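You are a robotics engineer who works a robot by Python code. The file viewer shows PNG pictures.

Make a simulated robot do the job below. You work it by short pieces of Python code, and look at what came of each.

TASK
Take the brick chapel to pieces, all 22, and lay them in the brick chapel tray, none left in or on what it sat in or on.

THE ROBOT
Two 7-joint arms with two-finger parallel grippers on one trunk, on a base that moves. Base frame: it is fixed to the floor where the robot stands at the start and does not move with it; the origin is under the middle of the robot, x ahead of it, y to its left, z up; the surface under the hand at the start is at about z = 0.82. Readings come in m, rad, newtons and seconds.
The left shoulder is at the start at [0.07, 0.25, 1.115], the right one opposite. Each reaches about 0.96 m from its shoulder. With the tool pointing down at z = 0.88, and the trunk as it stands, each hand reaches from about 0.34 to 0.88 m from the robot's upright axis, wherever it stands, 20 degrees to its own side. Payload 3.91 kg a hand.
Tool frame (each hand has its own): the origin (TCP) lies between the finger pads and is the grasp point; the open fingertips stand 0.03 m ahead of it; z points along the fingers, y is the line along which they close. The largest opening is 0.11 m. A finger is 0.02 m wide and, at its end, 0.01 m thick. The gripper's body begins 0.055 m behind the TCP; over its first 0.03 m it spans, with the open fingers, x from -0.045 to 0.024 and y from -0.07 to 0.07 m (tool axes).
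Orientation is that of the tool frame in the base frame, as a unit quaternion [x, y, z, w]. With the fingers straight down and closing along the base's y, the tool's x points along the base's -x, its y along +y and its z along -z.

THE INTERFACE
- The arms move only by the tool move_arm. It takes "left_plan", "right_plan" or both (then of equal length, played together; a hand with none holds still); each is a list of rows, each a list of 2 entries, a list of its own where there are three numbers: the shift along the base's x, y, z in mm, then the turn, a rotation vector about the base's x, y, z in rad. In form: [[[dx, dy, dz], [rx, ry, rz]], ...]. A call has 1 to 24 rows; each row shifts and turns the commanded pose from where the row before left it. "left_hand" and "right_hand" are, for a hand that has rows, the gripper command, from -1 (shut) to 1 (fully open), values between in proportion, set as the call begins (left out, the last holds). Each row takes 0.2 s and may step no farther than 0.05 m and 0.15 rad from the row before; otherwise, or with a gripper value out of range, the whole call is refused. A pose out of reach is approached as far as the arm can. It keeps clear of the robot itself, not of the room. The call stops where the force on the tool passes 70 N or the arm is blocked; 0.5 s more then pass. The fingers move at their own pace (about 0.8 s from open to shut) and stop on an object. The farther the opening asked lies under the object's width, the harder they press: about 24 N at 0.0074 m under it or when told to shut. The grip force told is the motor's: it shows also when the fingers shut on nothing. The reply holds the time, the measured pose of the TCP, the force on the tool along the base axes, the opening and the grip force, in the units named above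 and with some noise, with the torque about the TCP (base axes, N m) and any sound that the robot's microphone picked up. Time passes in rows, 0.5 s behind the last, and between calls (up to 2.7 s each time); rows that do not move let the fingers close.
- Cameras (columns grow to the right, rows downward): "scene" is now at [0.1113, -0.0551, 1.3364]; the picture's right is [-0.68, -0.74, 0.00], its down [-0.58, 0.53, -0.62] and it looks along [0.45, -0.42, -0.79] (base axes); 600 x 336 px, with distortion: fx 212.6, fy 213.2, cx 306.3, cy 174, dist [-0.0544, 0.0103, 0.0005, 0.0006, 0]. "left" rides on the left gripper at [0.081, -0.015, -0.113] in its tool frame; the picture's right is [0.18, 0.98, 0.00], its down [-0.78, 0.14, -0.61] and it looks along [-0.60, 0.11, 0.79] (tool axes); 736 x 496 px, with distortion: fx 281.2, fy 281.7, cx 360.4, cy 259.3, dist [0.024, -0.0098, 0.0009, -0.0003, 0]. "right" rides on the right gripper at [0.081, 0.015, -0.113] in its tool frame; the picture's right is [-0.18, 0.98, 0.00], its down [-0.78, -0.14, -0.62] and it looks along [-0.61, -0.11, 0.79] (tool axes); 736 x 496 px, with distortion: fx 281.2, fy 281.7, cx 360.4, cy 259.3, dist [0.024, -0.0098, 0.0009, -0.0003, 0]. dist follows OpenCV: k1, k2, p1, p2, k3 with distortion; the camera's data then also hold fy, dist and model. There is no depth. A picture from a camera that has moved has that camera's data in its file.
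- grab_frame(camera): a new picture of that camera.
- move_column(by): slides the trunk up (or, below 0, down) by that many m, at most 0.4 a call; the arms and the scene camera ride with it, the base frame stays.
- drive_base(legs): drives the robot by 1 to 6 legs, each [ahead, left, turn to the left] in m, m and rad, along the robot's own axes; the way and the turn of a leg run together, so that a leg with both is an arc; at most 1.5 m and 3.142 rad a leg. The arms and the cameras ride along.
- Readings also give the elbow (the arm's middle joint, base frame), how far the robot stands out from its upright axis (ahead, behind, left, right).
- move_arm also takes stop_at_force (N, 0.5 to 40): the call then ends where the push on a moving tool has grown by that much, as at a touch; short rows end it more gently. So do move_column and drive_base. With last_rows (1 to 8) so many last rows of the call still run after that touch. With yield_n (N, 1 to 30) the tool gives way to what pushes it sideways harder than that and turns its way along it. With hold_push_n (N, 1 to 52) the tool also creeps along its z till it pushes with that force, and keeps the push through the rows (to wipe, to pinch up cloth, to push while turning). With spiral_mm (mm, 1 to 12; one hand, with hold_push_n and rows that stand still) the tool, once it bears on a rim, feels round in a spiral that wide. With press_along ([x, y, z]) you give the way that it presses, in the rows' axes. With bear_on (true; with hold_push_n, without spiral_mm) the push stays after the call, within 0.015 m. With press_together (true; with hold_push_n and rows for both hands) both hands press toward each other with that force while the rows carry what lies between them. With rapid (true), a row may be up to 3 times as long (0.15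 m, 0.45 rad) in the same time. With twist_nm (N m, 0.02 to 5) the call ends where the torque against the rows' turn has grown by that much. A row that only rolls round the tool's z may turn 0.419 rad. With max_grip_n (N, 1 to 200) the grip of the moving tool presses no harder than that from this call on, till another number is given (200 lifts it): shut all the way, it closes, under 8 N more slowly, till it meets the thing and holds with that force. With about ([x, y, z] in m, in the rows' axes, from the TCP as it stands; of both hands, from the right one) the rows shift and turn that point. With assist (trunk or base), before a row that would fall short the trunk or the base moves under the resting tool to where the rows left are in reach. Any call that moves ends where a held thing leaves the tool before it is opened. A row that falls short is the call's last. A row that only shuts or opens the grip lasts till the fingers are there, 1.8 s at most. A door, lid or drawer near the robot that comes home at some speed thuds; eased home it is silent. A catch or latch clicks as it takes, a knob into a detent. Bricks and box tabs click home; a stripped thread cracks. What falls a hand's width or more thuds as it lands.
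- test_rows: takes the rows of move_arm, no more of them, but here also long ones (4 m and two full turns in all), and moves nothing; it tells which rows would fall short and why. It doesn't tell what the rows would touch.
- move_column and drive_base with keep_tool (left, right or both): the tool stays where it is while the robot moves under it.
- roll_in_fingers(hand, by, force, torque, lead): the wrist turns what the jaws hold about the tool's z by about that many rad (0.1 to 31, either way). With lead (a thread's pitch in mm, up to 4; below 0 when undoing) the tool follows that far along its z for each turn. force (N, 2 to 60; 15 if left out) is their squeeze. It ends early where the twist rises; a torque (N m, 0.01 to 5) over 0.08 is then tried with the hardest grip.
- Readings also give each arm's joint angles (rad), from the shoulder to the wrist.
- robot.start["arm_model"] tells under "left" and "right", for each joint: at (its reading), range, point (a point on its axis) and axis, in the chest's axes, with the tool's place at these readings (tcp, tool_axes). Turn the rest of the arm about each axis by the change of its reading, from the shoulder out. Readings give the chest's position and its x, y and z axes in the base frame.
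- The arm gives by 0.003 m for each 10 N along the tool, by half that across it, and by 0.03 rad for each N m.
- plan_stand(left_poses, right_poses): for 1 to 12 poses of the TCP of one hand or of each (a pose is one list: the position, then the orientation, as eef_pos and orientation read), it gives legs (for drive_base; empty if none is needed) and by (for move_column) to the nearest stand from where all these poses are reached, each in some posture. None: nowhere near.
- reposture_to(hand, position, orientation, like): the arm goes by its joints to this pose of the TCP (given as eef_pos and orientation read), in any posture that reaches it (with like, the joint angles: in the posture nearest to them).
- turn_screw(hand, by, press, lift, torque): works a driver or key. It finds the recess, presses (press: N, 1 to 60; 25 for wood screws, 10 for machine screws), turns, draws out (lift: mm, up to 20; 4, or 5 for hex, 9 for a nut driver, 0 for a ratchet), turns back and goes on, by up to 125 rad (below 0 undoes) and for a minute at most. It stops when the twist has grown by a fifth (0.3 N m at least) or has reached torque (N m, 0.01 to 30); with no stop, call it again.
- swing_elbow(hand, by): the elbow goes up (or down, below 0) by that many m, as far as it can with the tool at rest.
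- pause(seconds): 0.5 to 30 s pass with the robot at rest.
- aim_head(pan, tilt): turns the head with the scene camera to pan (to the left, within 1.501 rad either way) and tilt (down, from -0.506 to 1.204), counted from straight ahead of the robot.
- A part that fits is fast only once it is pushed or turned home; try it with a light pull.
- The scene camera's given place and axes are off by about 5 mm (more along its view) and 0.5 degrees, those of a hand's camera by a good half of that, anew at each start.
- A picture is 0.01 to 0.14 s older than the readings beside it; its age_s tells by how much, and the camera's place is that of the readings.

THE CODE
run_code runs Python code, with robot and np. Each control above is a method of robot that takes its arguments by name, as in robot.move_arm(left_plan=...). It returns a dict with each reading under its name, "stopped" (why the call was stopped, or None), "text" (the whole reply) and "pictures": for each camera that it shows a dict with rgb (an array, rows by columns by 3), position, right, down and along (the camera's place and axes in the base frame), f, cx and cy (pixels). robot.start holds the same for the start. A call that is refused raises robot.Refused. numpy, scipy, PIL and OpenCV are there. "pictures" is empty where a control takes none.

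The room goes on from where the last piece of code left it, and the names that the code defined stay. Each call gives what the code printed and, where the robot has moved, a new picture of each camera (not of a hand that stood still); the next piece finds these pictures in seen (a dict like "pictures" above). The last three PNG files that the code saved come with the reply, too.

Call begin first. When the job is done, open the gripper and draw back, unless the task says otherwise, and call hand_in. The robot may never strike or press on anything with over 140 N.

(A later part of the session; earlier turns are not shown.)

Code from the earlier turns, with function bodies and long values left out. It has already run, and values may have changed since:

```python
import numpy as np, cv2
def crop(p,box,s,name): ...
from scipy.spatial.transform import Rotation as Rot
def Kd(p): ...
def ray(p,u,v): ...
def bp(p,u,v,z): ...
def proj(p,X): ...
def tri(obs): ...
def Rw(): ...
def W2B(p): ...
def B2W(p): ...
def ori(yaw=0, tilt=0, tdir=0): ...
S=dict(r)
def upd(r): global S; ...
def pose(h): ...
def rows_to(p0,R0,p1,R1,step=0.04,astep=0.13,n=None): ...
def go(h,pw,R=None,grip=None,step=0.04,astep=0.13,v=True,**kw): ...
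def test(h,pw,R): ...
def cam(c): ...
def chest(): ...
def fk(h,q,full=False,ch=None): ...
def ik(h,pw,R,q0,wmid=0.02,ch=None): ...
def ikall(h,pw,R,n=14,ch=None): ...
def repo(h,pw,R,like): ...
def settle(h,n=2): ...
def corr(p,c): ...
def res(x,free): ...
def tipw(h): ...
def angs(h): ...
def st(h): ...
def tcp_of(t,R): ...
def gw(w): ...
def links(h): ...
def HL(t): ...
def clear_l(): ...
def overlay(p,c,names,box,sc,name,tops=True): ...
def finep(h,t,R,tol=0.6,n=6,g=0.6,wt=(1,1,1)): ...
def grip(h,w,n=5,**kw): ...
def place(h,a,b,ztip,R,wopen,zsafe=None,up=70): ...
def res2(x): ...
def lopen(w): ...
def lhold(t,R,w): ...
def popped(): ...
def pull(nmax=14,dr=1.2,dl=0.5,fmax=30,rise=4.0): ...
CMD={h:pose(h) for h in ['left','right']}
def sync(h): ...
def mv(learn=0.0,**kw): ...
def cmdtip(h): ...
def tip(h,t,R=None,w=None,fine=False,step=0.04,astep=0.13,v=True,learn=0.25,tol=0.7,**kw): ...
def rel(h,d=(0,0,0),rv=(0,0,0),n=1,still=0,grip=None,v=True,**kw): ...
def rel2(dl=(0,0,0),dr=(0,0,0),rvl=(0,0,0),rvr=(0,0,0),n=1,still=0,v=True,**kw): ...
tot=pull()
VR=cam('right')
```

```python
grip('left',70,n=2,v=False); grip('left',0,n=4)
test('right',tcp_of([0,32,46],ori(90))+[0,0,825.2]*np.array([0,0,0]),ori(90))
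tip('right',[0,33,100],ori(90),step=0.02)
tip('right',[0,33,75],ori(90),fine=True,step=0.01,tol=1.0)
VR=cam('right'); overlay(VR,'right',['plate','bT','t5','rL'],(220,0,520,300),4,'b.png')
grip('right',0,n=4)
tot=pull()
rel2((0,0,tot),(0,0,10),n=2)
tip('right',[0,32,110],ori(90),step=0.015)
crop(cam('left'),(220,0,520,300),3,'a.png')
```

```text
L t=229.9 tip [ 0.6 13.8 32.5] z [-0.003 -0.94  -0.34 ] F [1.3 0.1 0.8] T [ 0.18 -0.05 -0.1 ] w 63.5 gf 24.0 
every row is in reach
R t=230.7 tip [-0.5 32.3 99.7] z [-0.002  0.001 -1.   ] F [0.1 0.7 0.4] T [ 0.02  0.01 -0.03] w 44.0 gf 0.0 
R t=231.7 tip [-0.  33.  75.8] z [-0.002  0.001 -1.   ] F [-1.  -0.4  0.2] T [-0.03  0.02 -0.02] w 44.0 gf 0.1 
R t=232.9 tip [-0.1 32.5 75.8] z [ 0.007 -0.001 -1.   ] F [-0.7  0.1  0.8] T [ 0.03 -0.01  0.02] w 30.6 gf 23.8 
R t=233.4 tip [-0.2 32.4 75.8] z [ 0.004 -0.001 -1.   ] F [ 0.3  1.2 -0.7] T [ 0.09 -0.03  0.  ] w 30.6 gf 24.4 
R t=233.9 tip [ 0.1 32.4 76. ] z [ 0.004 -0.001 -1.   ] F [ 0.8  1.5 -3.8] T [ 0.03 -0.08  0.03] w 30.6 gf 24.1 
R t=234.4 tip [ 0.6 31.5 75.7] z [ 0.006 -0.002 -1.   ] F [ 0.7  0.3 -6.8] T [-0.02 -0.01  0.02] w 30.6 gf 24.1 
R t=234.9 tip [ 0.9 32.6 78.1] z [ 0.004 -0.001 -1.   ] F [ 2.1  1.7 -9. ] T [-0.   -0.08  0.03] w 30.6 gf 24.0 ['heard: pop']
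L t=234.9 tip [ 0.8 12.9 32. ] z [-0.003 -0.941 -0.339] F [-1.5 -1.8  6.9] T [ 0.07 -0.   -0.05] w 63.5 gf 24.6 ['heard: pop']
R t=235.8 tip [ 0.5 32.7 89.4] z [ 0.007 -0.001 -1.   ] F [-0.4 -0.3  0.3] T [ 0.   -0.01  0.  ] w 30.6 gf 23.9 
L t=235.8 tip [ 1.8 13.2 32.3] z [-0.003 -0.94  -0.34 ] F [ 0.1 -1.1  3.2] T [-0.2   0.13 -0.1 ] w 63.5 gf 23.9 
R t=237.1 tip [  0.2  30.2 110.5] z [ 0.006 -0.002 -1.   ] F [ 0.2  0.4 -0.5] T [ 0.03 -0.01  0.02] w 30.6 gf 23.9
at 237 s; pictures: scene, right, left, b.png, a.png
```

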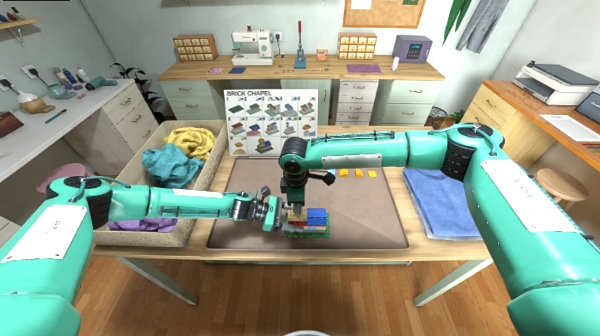

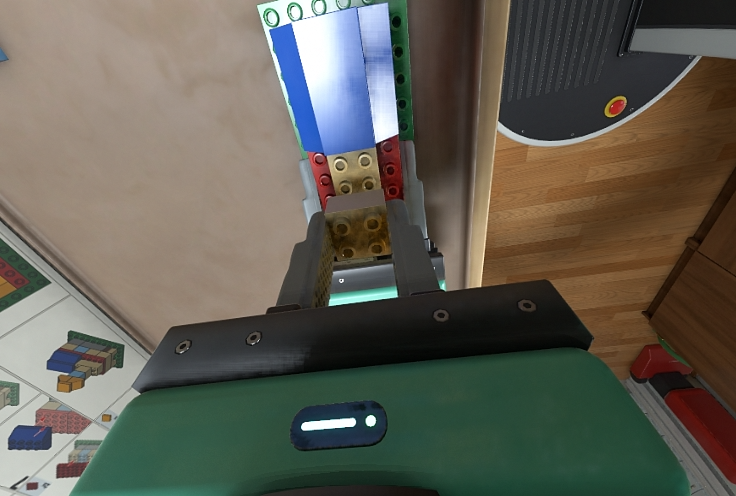

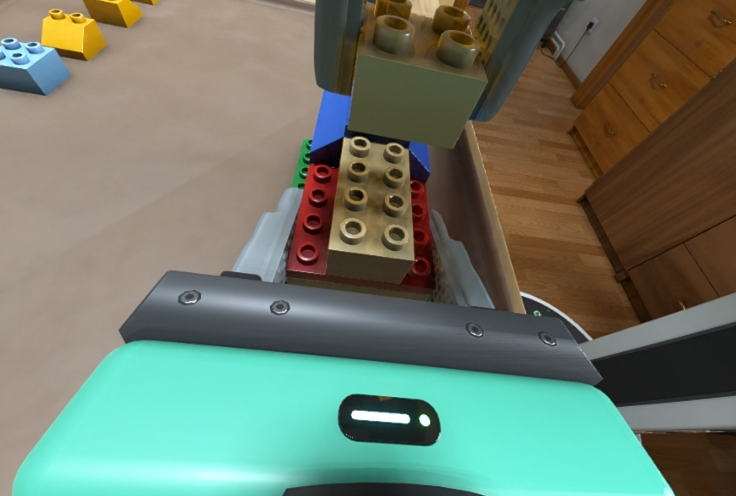

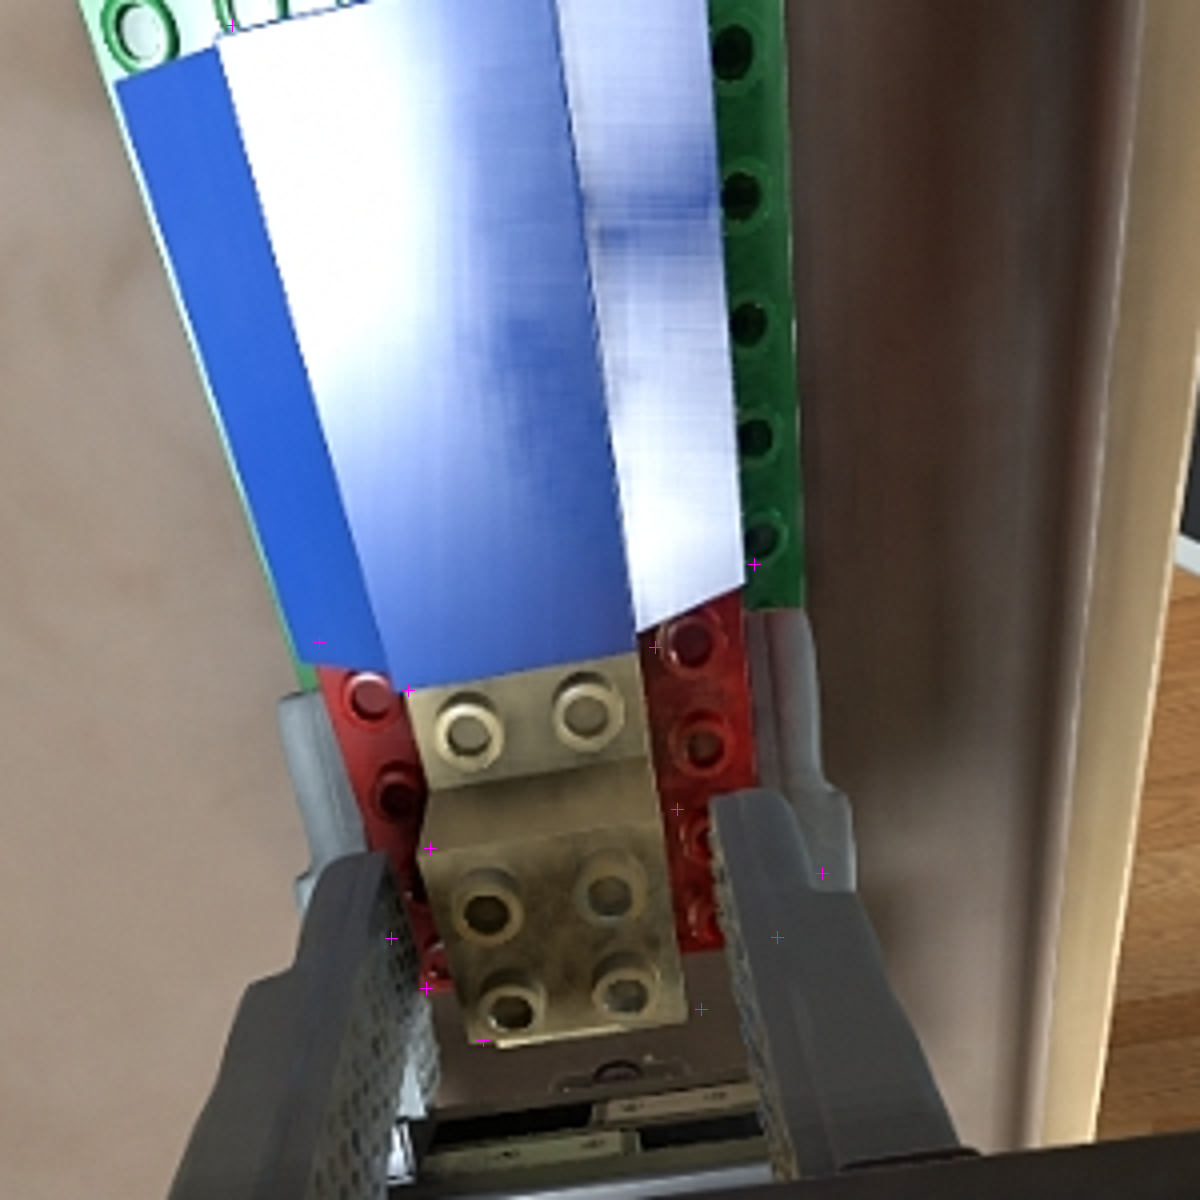

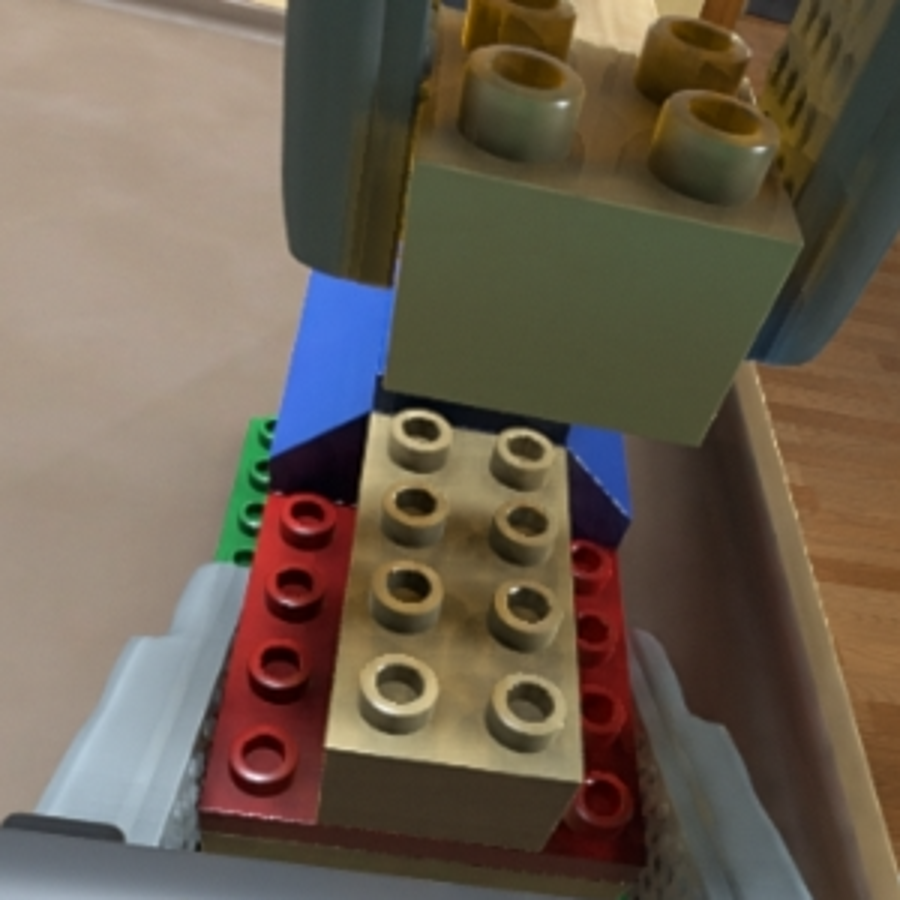

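```python
place('right',255,-40,5,ori(90),48)
def peel(piv,axis,da=0.015,nmax=12,dz=0.0,tmax=1.5,fmax=30,h='right'):
    for i in range(nmax):
        ab=W2B(np.array(piv)/1000.)-pose(h)[0]
        rel(h,(0,0,dz),np.array(axis)*da,still=1,about=list(ab))
        if popped() or np.linalg.norm(S[h+'_wrist_torque'])>tmax or np.linalg.norm(S[h+'_contact_force'])>fmax: break
    st('left'); return (i+1)*da
tip('right',[200,-20,120],ori(90),v=False)
tip('right',[1,33,120],ori(90),w=44)
tip('right',[1,33,80],ori(90),step=0.02)
tip('right',[1,33,59.5],ori(90),fine=True,step=0.007,tol=1.0)
grip('right',0,n=4); st('left')
a=peel([17,33,51.2],(0,1,0),da=0.012,nmax=8)
crop(cam('left'),(220,0,520,300),3,'a.png')
```

```text
R t=241.4 tip [257.2 -39.6  10.4] z [ 0.002 -0.001 -1.   ] F [-0.1 -0.2 -0.4] T [ 0.01 -0.03  0.  ] w 30.6 gf 24.6 
R t=243.1 tip [257.  -39.5   4.9] z [ 0.002 -0.001 -1.   ] F [-0.7 -0.5  1.7] T [-0.02  0.03 -0.02] w 30.6 gf 23.7 ["stopped in row 6 (right hand): the force on the tool changed by as much as was asked; the commanded pose now lies on the row's line, as far along as the tool got"]
R t=244.2 tip [256.5 -39.5   4.7] z [ 0.    -0.003 -1.   ] F [ 0.2 -0.4 -0.2] T [0.02 0.03 0.  ] w 47.6 gf 0.0 
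R t=247.1 tip [254.1 -40.2  70.7] z [ 0.    -0.003 -1.   ] F [ 0.3 -0.1  0.7] T [-0.02  0.04  0.  ] w 47.6 gf 0.1 
R t=250.3 tip [  0.6  34.5 118.6] z [-0.002  0.001 -1.   ] F [0.6 0.  0.3] T [-0.02 -0.    0.  ] w 43.8 gf 0.1 
R t=251.1 tip [-0.7 33.4 81.1] z [-0.002  0.001 -1.   ] F [0.5 0.1 0.4] T [0.02 0.04 0.  ] w 43.8 gf 0.0 
R t=252.9 tip [ 0.3 32.4 59.3] z [-0.     0.003 -1.   ] F [ 0.3 -0.4 -1. ] T [-0.    0.02  0.  ] w 43.8 gf 0.1 
R t=254.1 tip [ 0.9 32.2 59.4] z [ 0.  0. -1.] F [-0.8 -2.1 -0.2] T [ 0.12 -0.04  0.12] w 30.5 gf 23.7 
L t=254.1 tip [ 1.  15.1 32.7] z [-0.002 -0.941 -0.339] F [0.3 1.3 0.9] T [-0.13 -0.06 -0.17] w 63.5 gf 24.0 
R t=254.6 tip [ 0.9 31.7 60.7] z [-0.006 -0.001 -1.   ] F [ 0.7 -0.8 -0.3] T [ 0.   -0.11  0.02] w 30.5 gf 24.1 
R t=255.1 tip [ 1.1 31.7 61. ] z [-0.018 -0.001 -1.   ] F [-0.8 -2.7 -0.2] T [ 0.04 -0.22 -0.03] w 30.5 gf 24.0 
R t=255.6 tip [ 1.5 33.5 59.6] z [-0.031 -0.001 -1.   ] F [-1.4 -2.4  1.4] T [ 0.13 -0.21  0.11] w 30.5 gf 23.8 
R t=256.1 tip [ 1.6 33.5 59.8] z [-0.041 -0.    -0.999] F [-1.5 -0.5 -0.4] T [ 0.03 -0.28 -0.1 ] w 30.5 gf 24.3 ['heard: pop']
L t=256.1 tip [ 1.1 15.1 33. ] z [-0.005 -0.94  -0.341] F [ 1.3 -0.1  1.1] T [0.05 0.11 0.06] w 63.5 gf 24.1 ['heard: pop']
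at 256 s; pictures: scene, right, a.png
```

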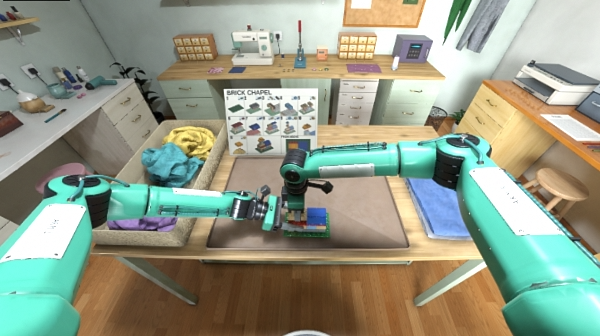

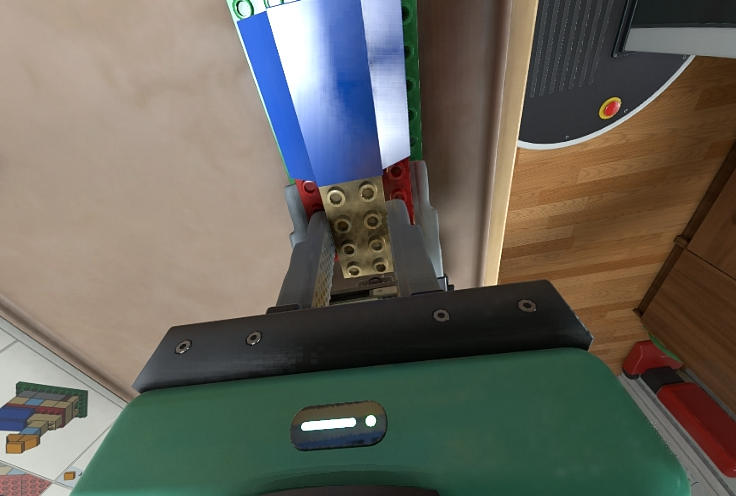

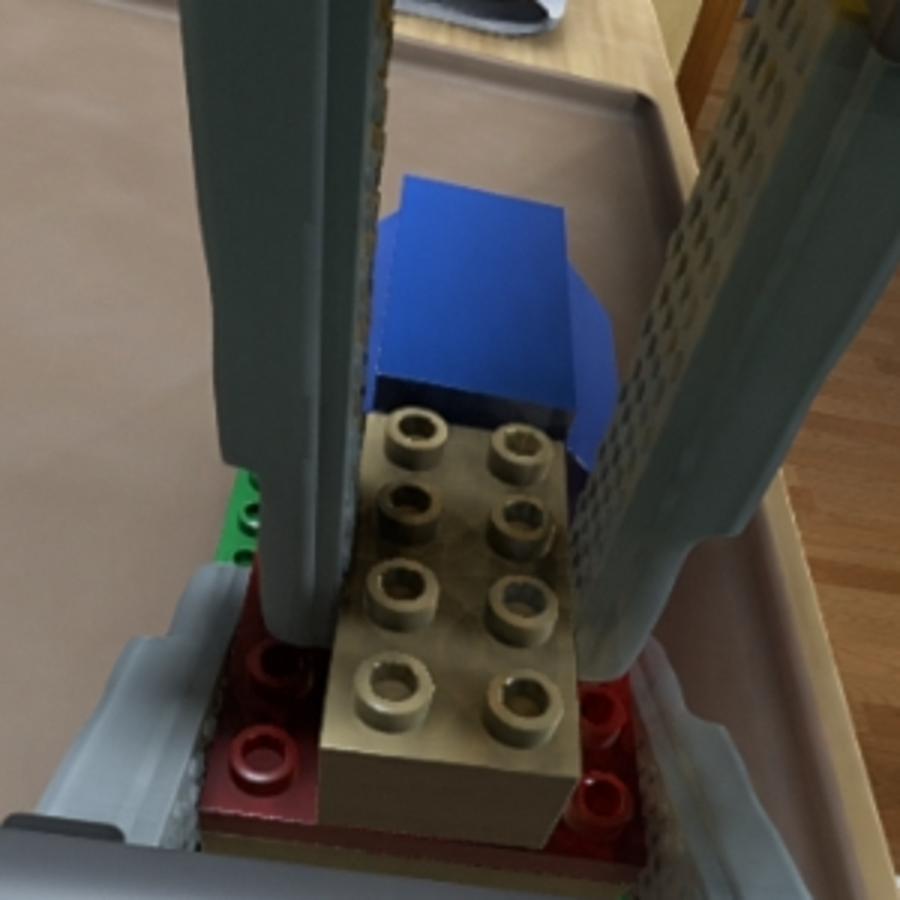

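```python
for i in range(4): rel('right',(0,0.3,2),(0,0.008,0),still=1)
st('left')
tip('right',[1,36,100],ori(90),step=0.012)
crop(cam('left'),(220,0,520,300),3,'a.png')
```

```text
R t=256.6 tip [ 1.2 33.5 60. ] z [-0.044 -0.001 -0.999] F [ 1.  -0.7 -3.9] T [-0.03 -0.22  0.01] w 30.5 gf 23.5 
R t=257.2 tip [-0.3 32.4 61.6] z [-0.057 -0.003 -0.998] F [ 2.3 -2.1 -7.1] T [-0.02 -0.24 -0.04] w 30.5 gf 23.5 
R t=257.7 tip [ 2.  33.  63.7] z [-0.068 -0.002 -0.998] F [  2.1  -2.  -10.2] T [-0.17 -0.19  0.05] w 30.5 gf 23.7 
R t=258.2 tip [ 2.  31.4 62.3] z [-0.066 -0.006 -0.998] F [  2.4  -2.  -12.1] T [-0.13 -0.21 -0.02] w 30.5 gf 23.8 
L t=258.2 tip [-0.7 14.7 36.1] z [-0.004 -0.941 -0.337] F [-2.7  2.   9.7] T [0.02 0.03 0.  ] w 63.5 gf 24.0 
R t=259.3 tip [  1.9  36.5 101. ] z [ 0.  0. -1.] F [-0.2  0.1  0.3] T [ 0.03  0.01 -0.02] w 30.5 gf 24.1
at 259 s; pictures: scene, right, a.png
```

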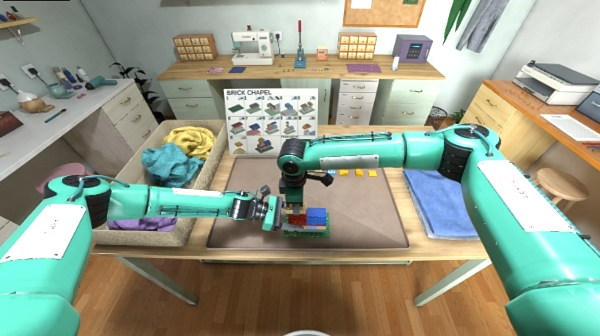

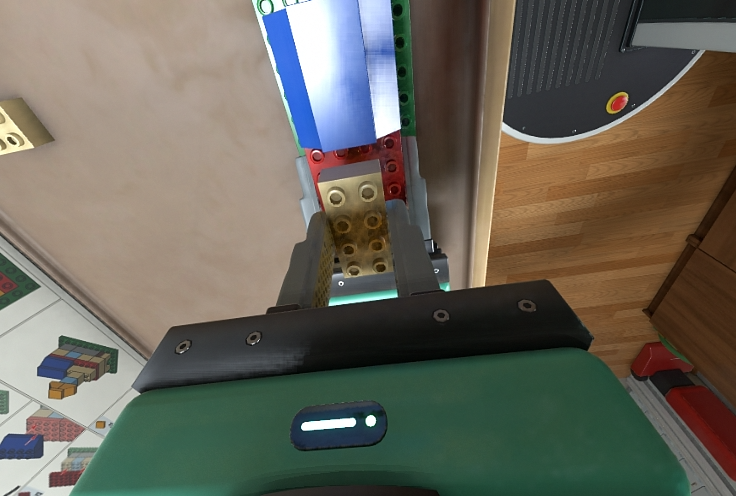

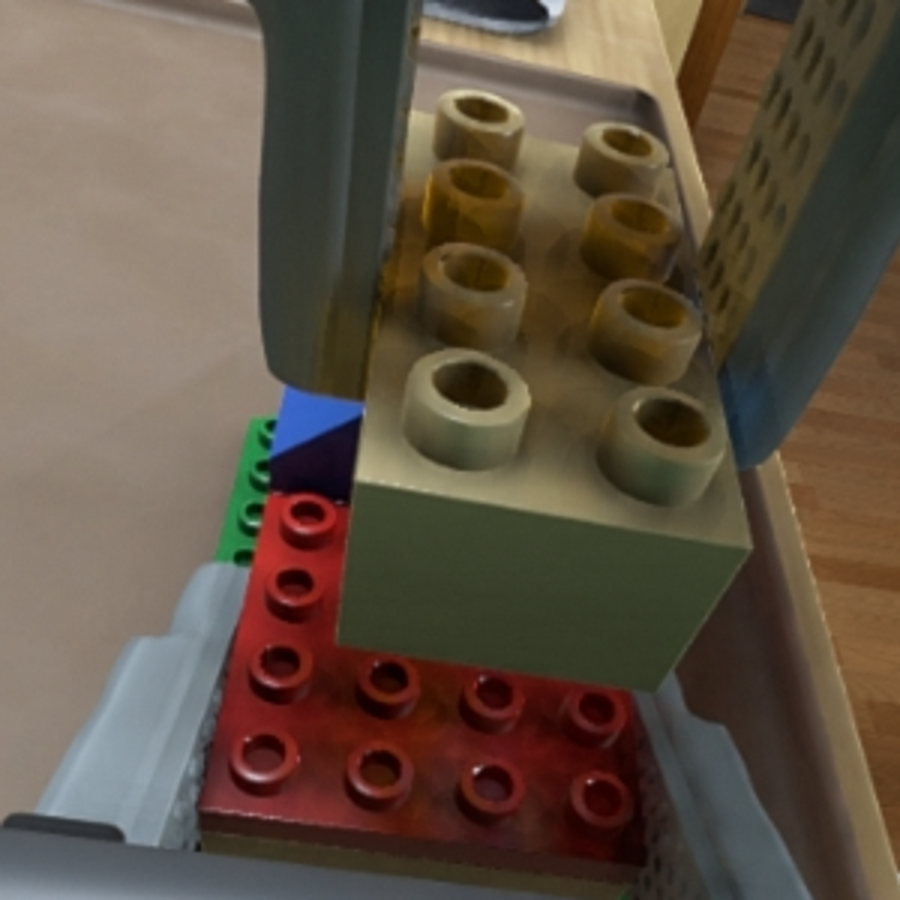

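```python
place('right',185,-270,8,ori(90),48)
lopen(80); rel('left',n=2,v=False); sync('left')
tip('left',[0,4,27],HL(70),step=0.003,stop_at_force=4)
tip('left',[0,4,27],HL(70),fine=True); clear_l()
grip('left',70,n=2,v=False); grip('left',0,n=4)
tip('right',[150,-150,120],ori(90),v=False)
tip('right',[1,13,120],ori(90),w=78)
tip('right',[1,13,75],ori(90),step=0.02,fine=True,tol=1.2)
VR=cam('right'); overlay(VR,'right',['plate','bT','rL'],(220,0,520,300),4,'b.png')
crop(cam('scene'),(240,170,360,260),8,'a.png')
```

```text
R t=264.3 tip [ 183.  -270.2   15.1] z [-0.002  0.001 -1.   ] F [-1.2  0.4  0.5] T [ 0.   -0.02 -0.01] w 30.5 gf 23.8 
R t=266.1 tip [ 184.9 -269.3    8.2] z [ 0.  0. -1.] F [-0.1  0.6 -0.2] T [ 0.   -0.02  0.01] w 30.5 gf 23.9 ["stopped in row 6 (right hand): the force on the tool changed by as much as was asked; the commanded pose now lies on the row's line, as far along as the tool got"]
R t=267.0 tip [ 185.  -269.4    8. ] z [ 0.  0. -1.] F [-0.9  0.4  0.1] T [-0.01  0.02  0.02] w 47.4 gf 0.1 
R t=268.6 tip [ 184.  -271.2   70.2] z [-0.004  0.001 -1.   ] F [ 0.  -0.5  0.1] T [-0.    0.02 -0.02] w 47.4 gf 0.1 
L t=271.9 tip [-2.9  3.1 27.4] z [-0.003 -0.94  -0.34 ] F [0.6 0.6 0.2] T [-0.02  0.02 -0.03] w 79.2 gf 0.0 
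L t=276.6 tip [ 0.4  3.7 26.2] z [-0.002 -0.939 -0.343] F [-1.1  0.2 -0.1] T [-0.03  0.    0.02] w 79.2 gf 0.0 
  left elbow [-156.  470.  322.] wrist [ -1. 213. 104.] forearm at b=410 [-120.  410.  271.] q [1.239, 0.62, -2.012, 1.566, 0.106, 0.501, -2.236]
L t=278.6 tip [ 0.9  3.6 26.6] z [ 0.004 -0.94  -0.342] F [ 0.  -0.2 -0.1] T [-0.09 -0.05 -0.04] w 63.5 gf 23.7 
R t=282.1 tip [  1.2  13.  121.1] z [ 0.002  0.003 -1.   ] F [ 1.   0.6 -0.6] T [-0.02  0.04  0.01] w 77.6 gf 0.1 
R t=286.8 tip [ 1.  13.1 74.3] z [ 0.  0. -1.] F [-0.2 -0.3  0.6] T [ 0.03 -0.04 -0.02] w 77.6 gf 0.1
at 287 s; pictures: scene, right, left, b.png, a.png
```

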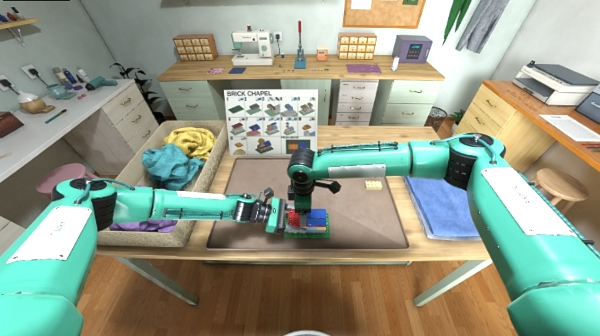

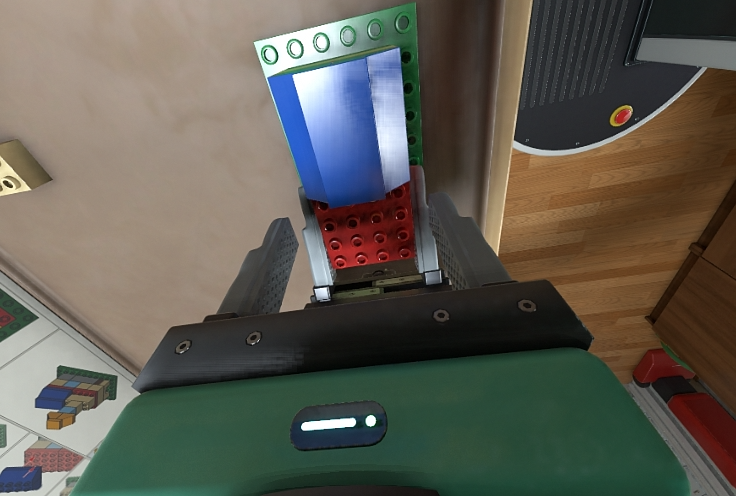

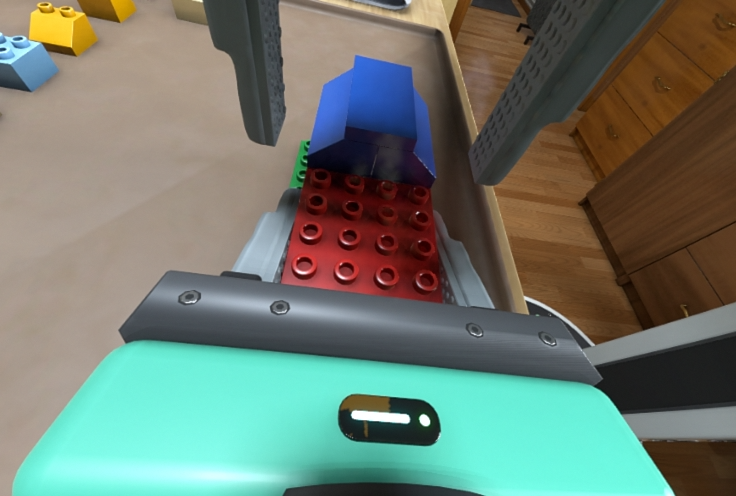

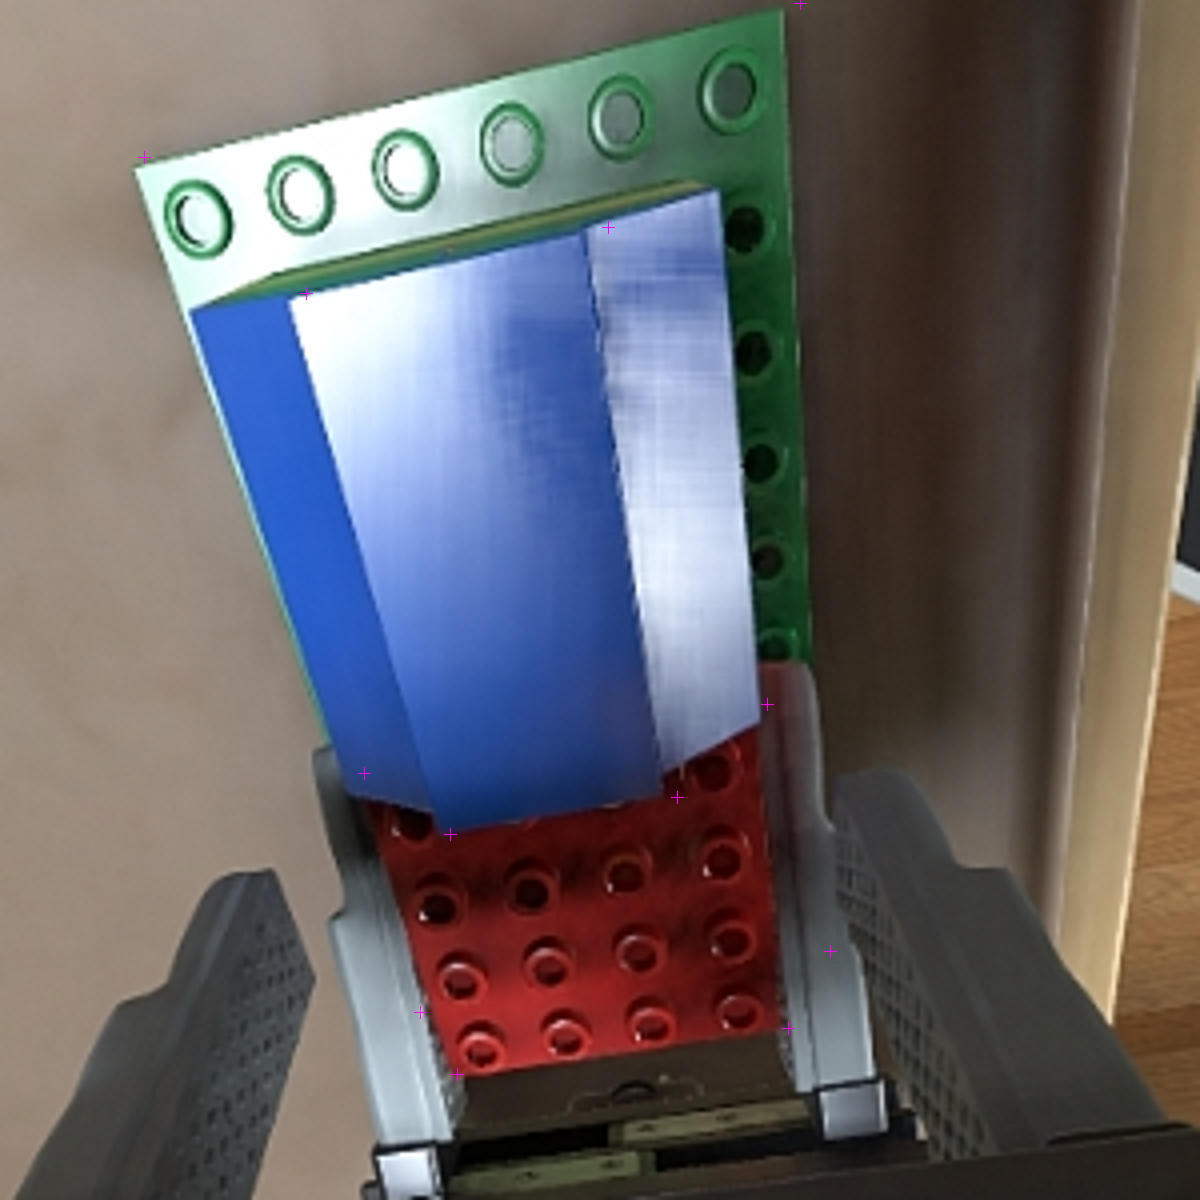

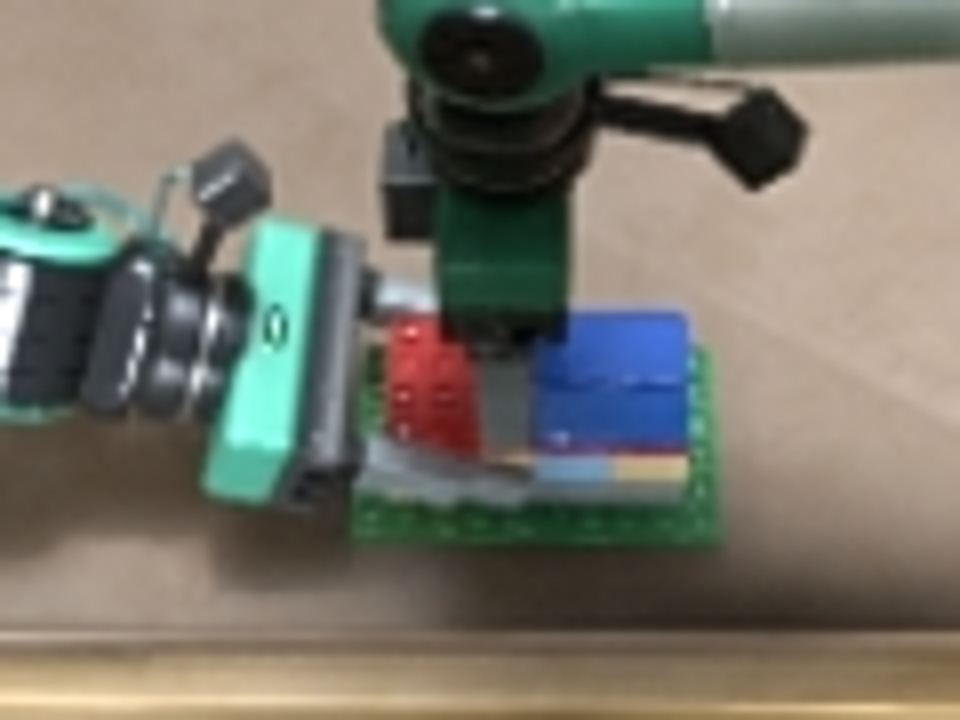

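```python
def fz(h): return S[h+'_contact_force'][2]
def peel2(piv,axis,da=0.015,dz=0.5,nmax=12,fmax=34,rise=None,extra=2,amax=1):
    # right hand turns about pivot (W mm) and lifts; left keeps pressing a bit more than the pull
    z0=tipw('right')[2]; ang=0; tot=0
    for i in range(nmax):
        d_a=da if ang<amax-1e-6 else 0
        rv=np.array(axis,float)*d_a; ang+=d_a
        tcp=B2W(CMD['right'][0])*1000; r_=tcp-np.array(piv)
        d=Rot.from_rotvec(rv).apply(r_)-r_+[0,0,dz if d_a else max(dz,1.5)]
        dl=float(np.clip(-0.22*(max(-fz('right'),0)+extra+2-fz('left')),-1.5,1.5)); tot+=dl
        rel2((0,0,dl),d,rvr=rv,still=1,v=False); st('right')
        print('      left tip',np.round(tipw('left'),1),'Fz %.1f'%fz('left'))
        if -fz('right')>fmax or (rise and tipw('right')[2]>z0+rise and fz('right')>-2.5) or S['stopped']: break
    return tot
def unload(h='left',target=1.5):
    for i in range(6):
        if abs(fz(h)-target)<2: break
        rel(h,(0,0,float(np.clip(0.25*(fz(h)-target),-3,3))),still=1,v=False)
    st(h)
tip('right',[1,13,53],ori(90),step=0.008,fine=True,tol=0.8)
tip('right',[1,13,46],ori(90),step=0.002,stop_at_force=3)
if not S['stopped']: tip('right',[1,13,45.8],ori(90),fine=True,tol=0.7)
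grip('right',0,n=4); st('left')
crop(cam('left'),(220,0,520,300),3,'a.png')
```

```text
R t=292.0 tip [ 2.2 13.1 53.9] z [ 0.  0. -1.] F [-0.3  0.9  0.4] T [-0.02 -0.    0.01] w 77.6 gf 0.1 
R t=293.3 tip [ 1.7 12.3 45.8] z [ 0.  0. -1.] F [-0.  -0.8 -0.1] T [ 0.01  0.01 -0.03] w 77.6 gf 0.1 
R t=297.8 tip [ 1.7 12.6 45.8] z [ 0.  0. -1.] F [ 0.2 -0.3 -0.1] T [ 0.   -0.01  0.  ] w 77.6 gf 0.0 
R t=299.0 tip [ 0.3 13.3 45.3] z [-0.001 -0.002 -1.   ] F [-2.9 -0.2  0.3] T [ 0.06  0.17 -0.03] w 63.1 gf 23.9 
L t=299.0 tip [ 0.7  5.4 26.9] z [ 0.007 -0.939 -0.343] F [ 2.9 -0.4  0. ] T [-0.02 -0.05  0.  ] w 63.5 gf 24.3
at 299 s; pictures: scene, right, a.png
```

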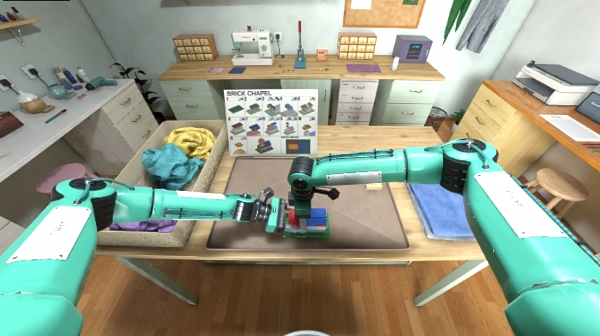

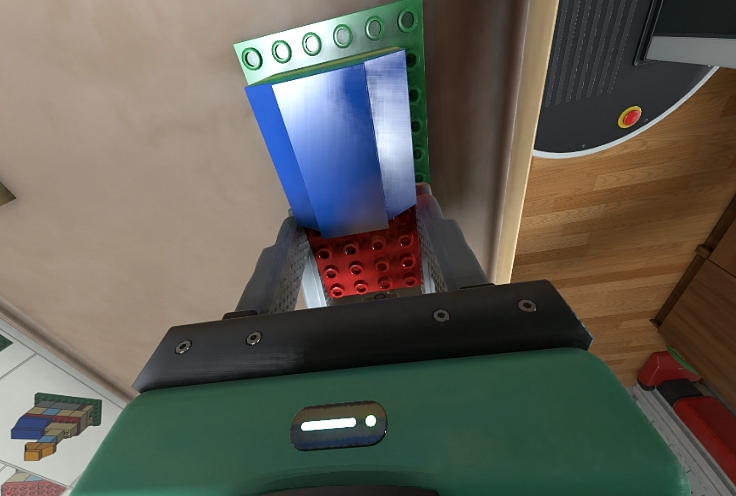

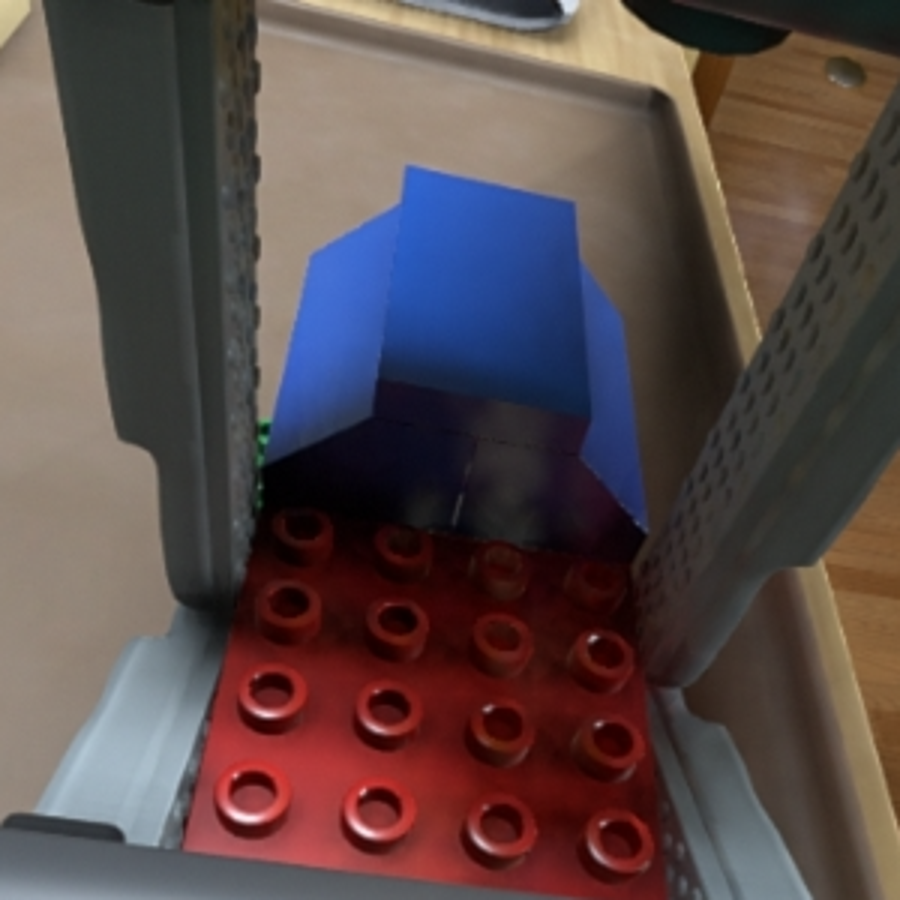

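```python
tot=peel2([1,65,44.8],(-1,0,0),da=0.009,dz=1.0,nmax=9,fmax=30)
crop(cam('left'),(220,0,520,300),3,'a.png')
crop(cam('scene'),(240,170,360,260),8,'b.png')
```

```text
R t=299.5 tip [ 0.3 12.8 45.8] z [-0.001 -0.007 -1.   ] F [-1.8  0.6 -3.9] T [ 0.14  0.15 -0.03] w 63.1 gf 23.6 
      left tip [ 1.3  4.8 26.8] Fz 2.8
R t=300.2 tip [ 0.3 12.7 46.9] z [-0.005 -0.016 -1.   ] F [-1.9 -1.1 -6.9] T [0.19 0.19 0.04] w 63.1 gf 24.2 
      left tip [ 1.4  5.3 27.1] Fz 7.9
R t=300.6 tip [ 0.5 12.3 47.3] z [-0.005 -0.022 -1.   ] F [ -2.3   0.7 -10.6] T [0.21 0.21 0.04] w 63.1 gf 24.2 
      left tip [ 1.   4.5 29.8] Fz 8.3
R t=301.2 tip [ 2.4 14.3 48.1] z [-0.003 -0.036 -0.999] F [ -2.5  -0.4 -14.4] T [0.15 0.17 0.01] w 63.1 gf 24.0 
      left tip [ 1.4  4.9 30. ] Fz 12.7
R t=301.7 tip [ 0.7 12.9 48.4] z [-0.005 -0.045 -0.999] F [ -1.4  -2.2 -17.3] T [ 0.1   0.07 -0.04] w 63.1 gf 23.6 
      left tip [ 0.9  3.9 30.1] Fz 16.2
R t=302.2 tip [ 1.3 11.5 47.3] z [-0.004 -0.05  -0.999] F [ -1.   -1.6 -20.6] T [ 0.08  0.19 -0.03] w 63.1 gf 23.6 
      left tip [ 1.4  3.4 28.9] Fz 20.8
R t=302.9 tip [ 1.9 12.5 49.4] z [-0.001 -0.066 -0.998] F [  1.2  -1.5 -25.9] T [-0.1   0.09 -0.02] w 63.1 gf 23.9 
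      left tip [ 1.3  3.8 29.2] Fz 23.7
R t=303.6 tip [ 0.2 12.8 49.7] z [-0.002 -0.078 -0.997] F [  0.5  -1.1 -24.8] T [-0.02  0.04 -0.1 ] w 63.1 gf 23.6 ['heard: pop']
      left tip [ 1.4  3.7 28.8] Fz 27.3
R t=304.3 tip [ 1.4 12.4 52.2] z [ 0.004 -0.088 -0.996] F [  0.8  -1.3 -25.9] T [-0.03  0.04 -0.14] w 63.1 gf 24.3 ['heard: pop']
      left tip [ 1.7  3.7 28.8] Fz 27.5
at 304 s; pictures: scene, right, a.png, b.png
```

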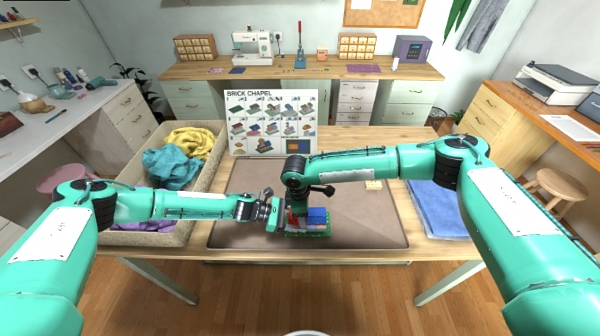

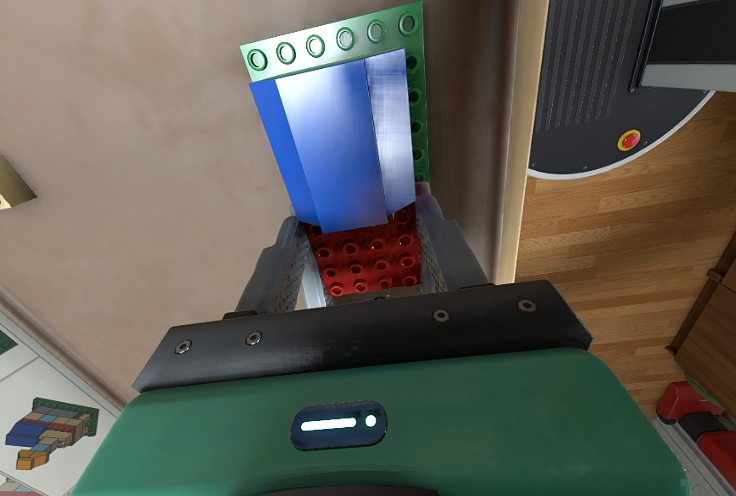

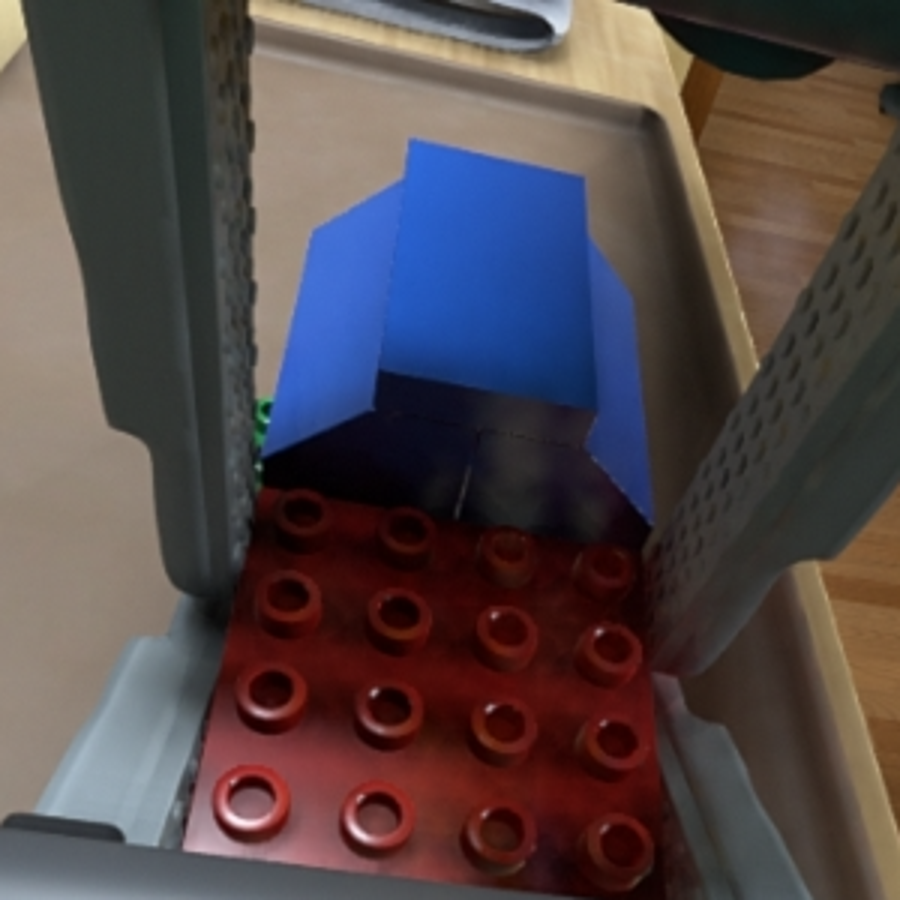

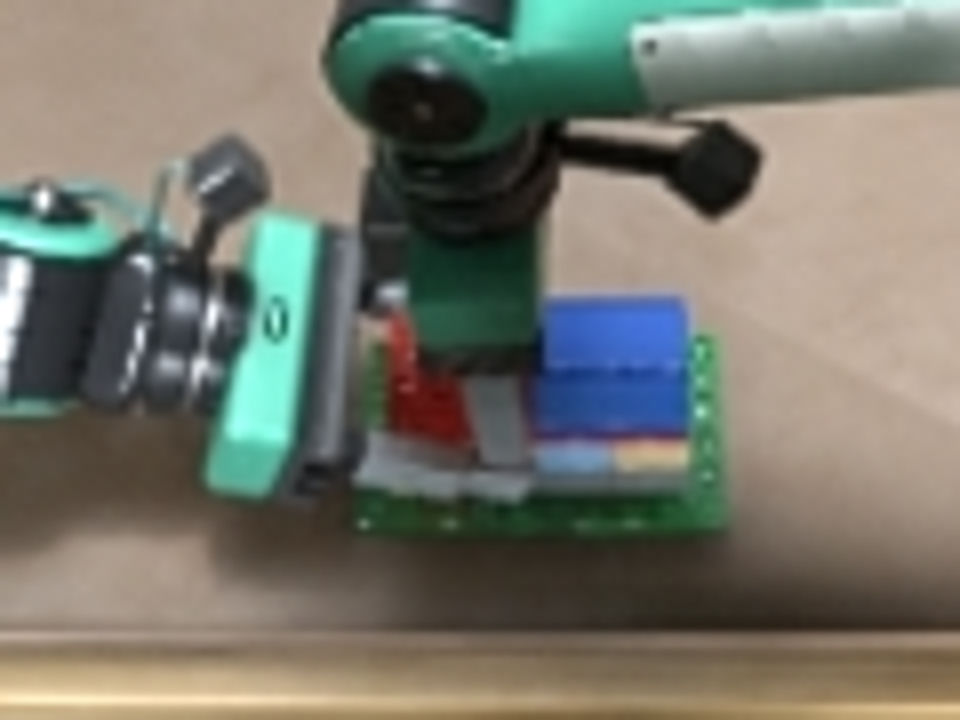

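```python
tot=peel2([1,65,47],(-1,0,0),da=0.009,dz=0.9,nmax=5,fmax=33,extra=4)
crop(cam('left'),(220,0,520,300),3,'a.png')
crop(cam('scene'),(240,170,360,260),8,'b.png')
```

```text
R t=305.2 tip [ 1.5 14.  57.7] z [ 0.003 -0.095 -0.995] F [ -1.6  -1.3 -12.8] T [-0.25 -0.07 -0.03] w 63.0 gf 23.7 
      left tip [ 2.3  4.4 26.5] Fz 24.1
R t=305.8 tip [ 1.4 13.  59.7] z [ 0.007 -0.11  -0.994] F [-2.  -3.7 -7.6] T [-0.34 -0.1   0.07] w 63.0 gf 24.1 
      left tip [ 1.   3.9 24.7] Fz 18.0
R t=306.4 tip [ 0.2 13.3 61.8] z [ 0.002 -0.119 -0.993] F [ 0.3 -0.3 -8.8] T [-0.2  -0.02 -0.03] w 63.0 gf 24.1 
      left tip [ 0.9  3.9 24.5] Fz 15.5
R t=306.9 tip [ 0.3 13.5 62.2] z [ 0.003 -0.12  -0.993] F [-2.6 -1.8 -6.6] T [-0.18 -0.09 -0.02] w 62.9 gf 23.1 
      left tip [ 0.9  3.9 24.5] Fz 14.9
R t=307.5 tip [ 1.3 14.  64.1] z [ 0.004 -0.129 -0.992] F [-0.5 -0.7 -9.4] T [-0.17 -0.1  -0.03] w 62.5 gf 23.6 
      left tip [ 0.9  4.  24.7] Fz 13.0
at 308 s; pictures: scene, right, left, a.png, b.png
```

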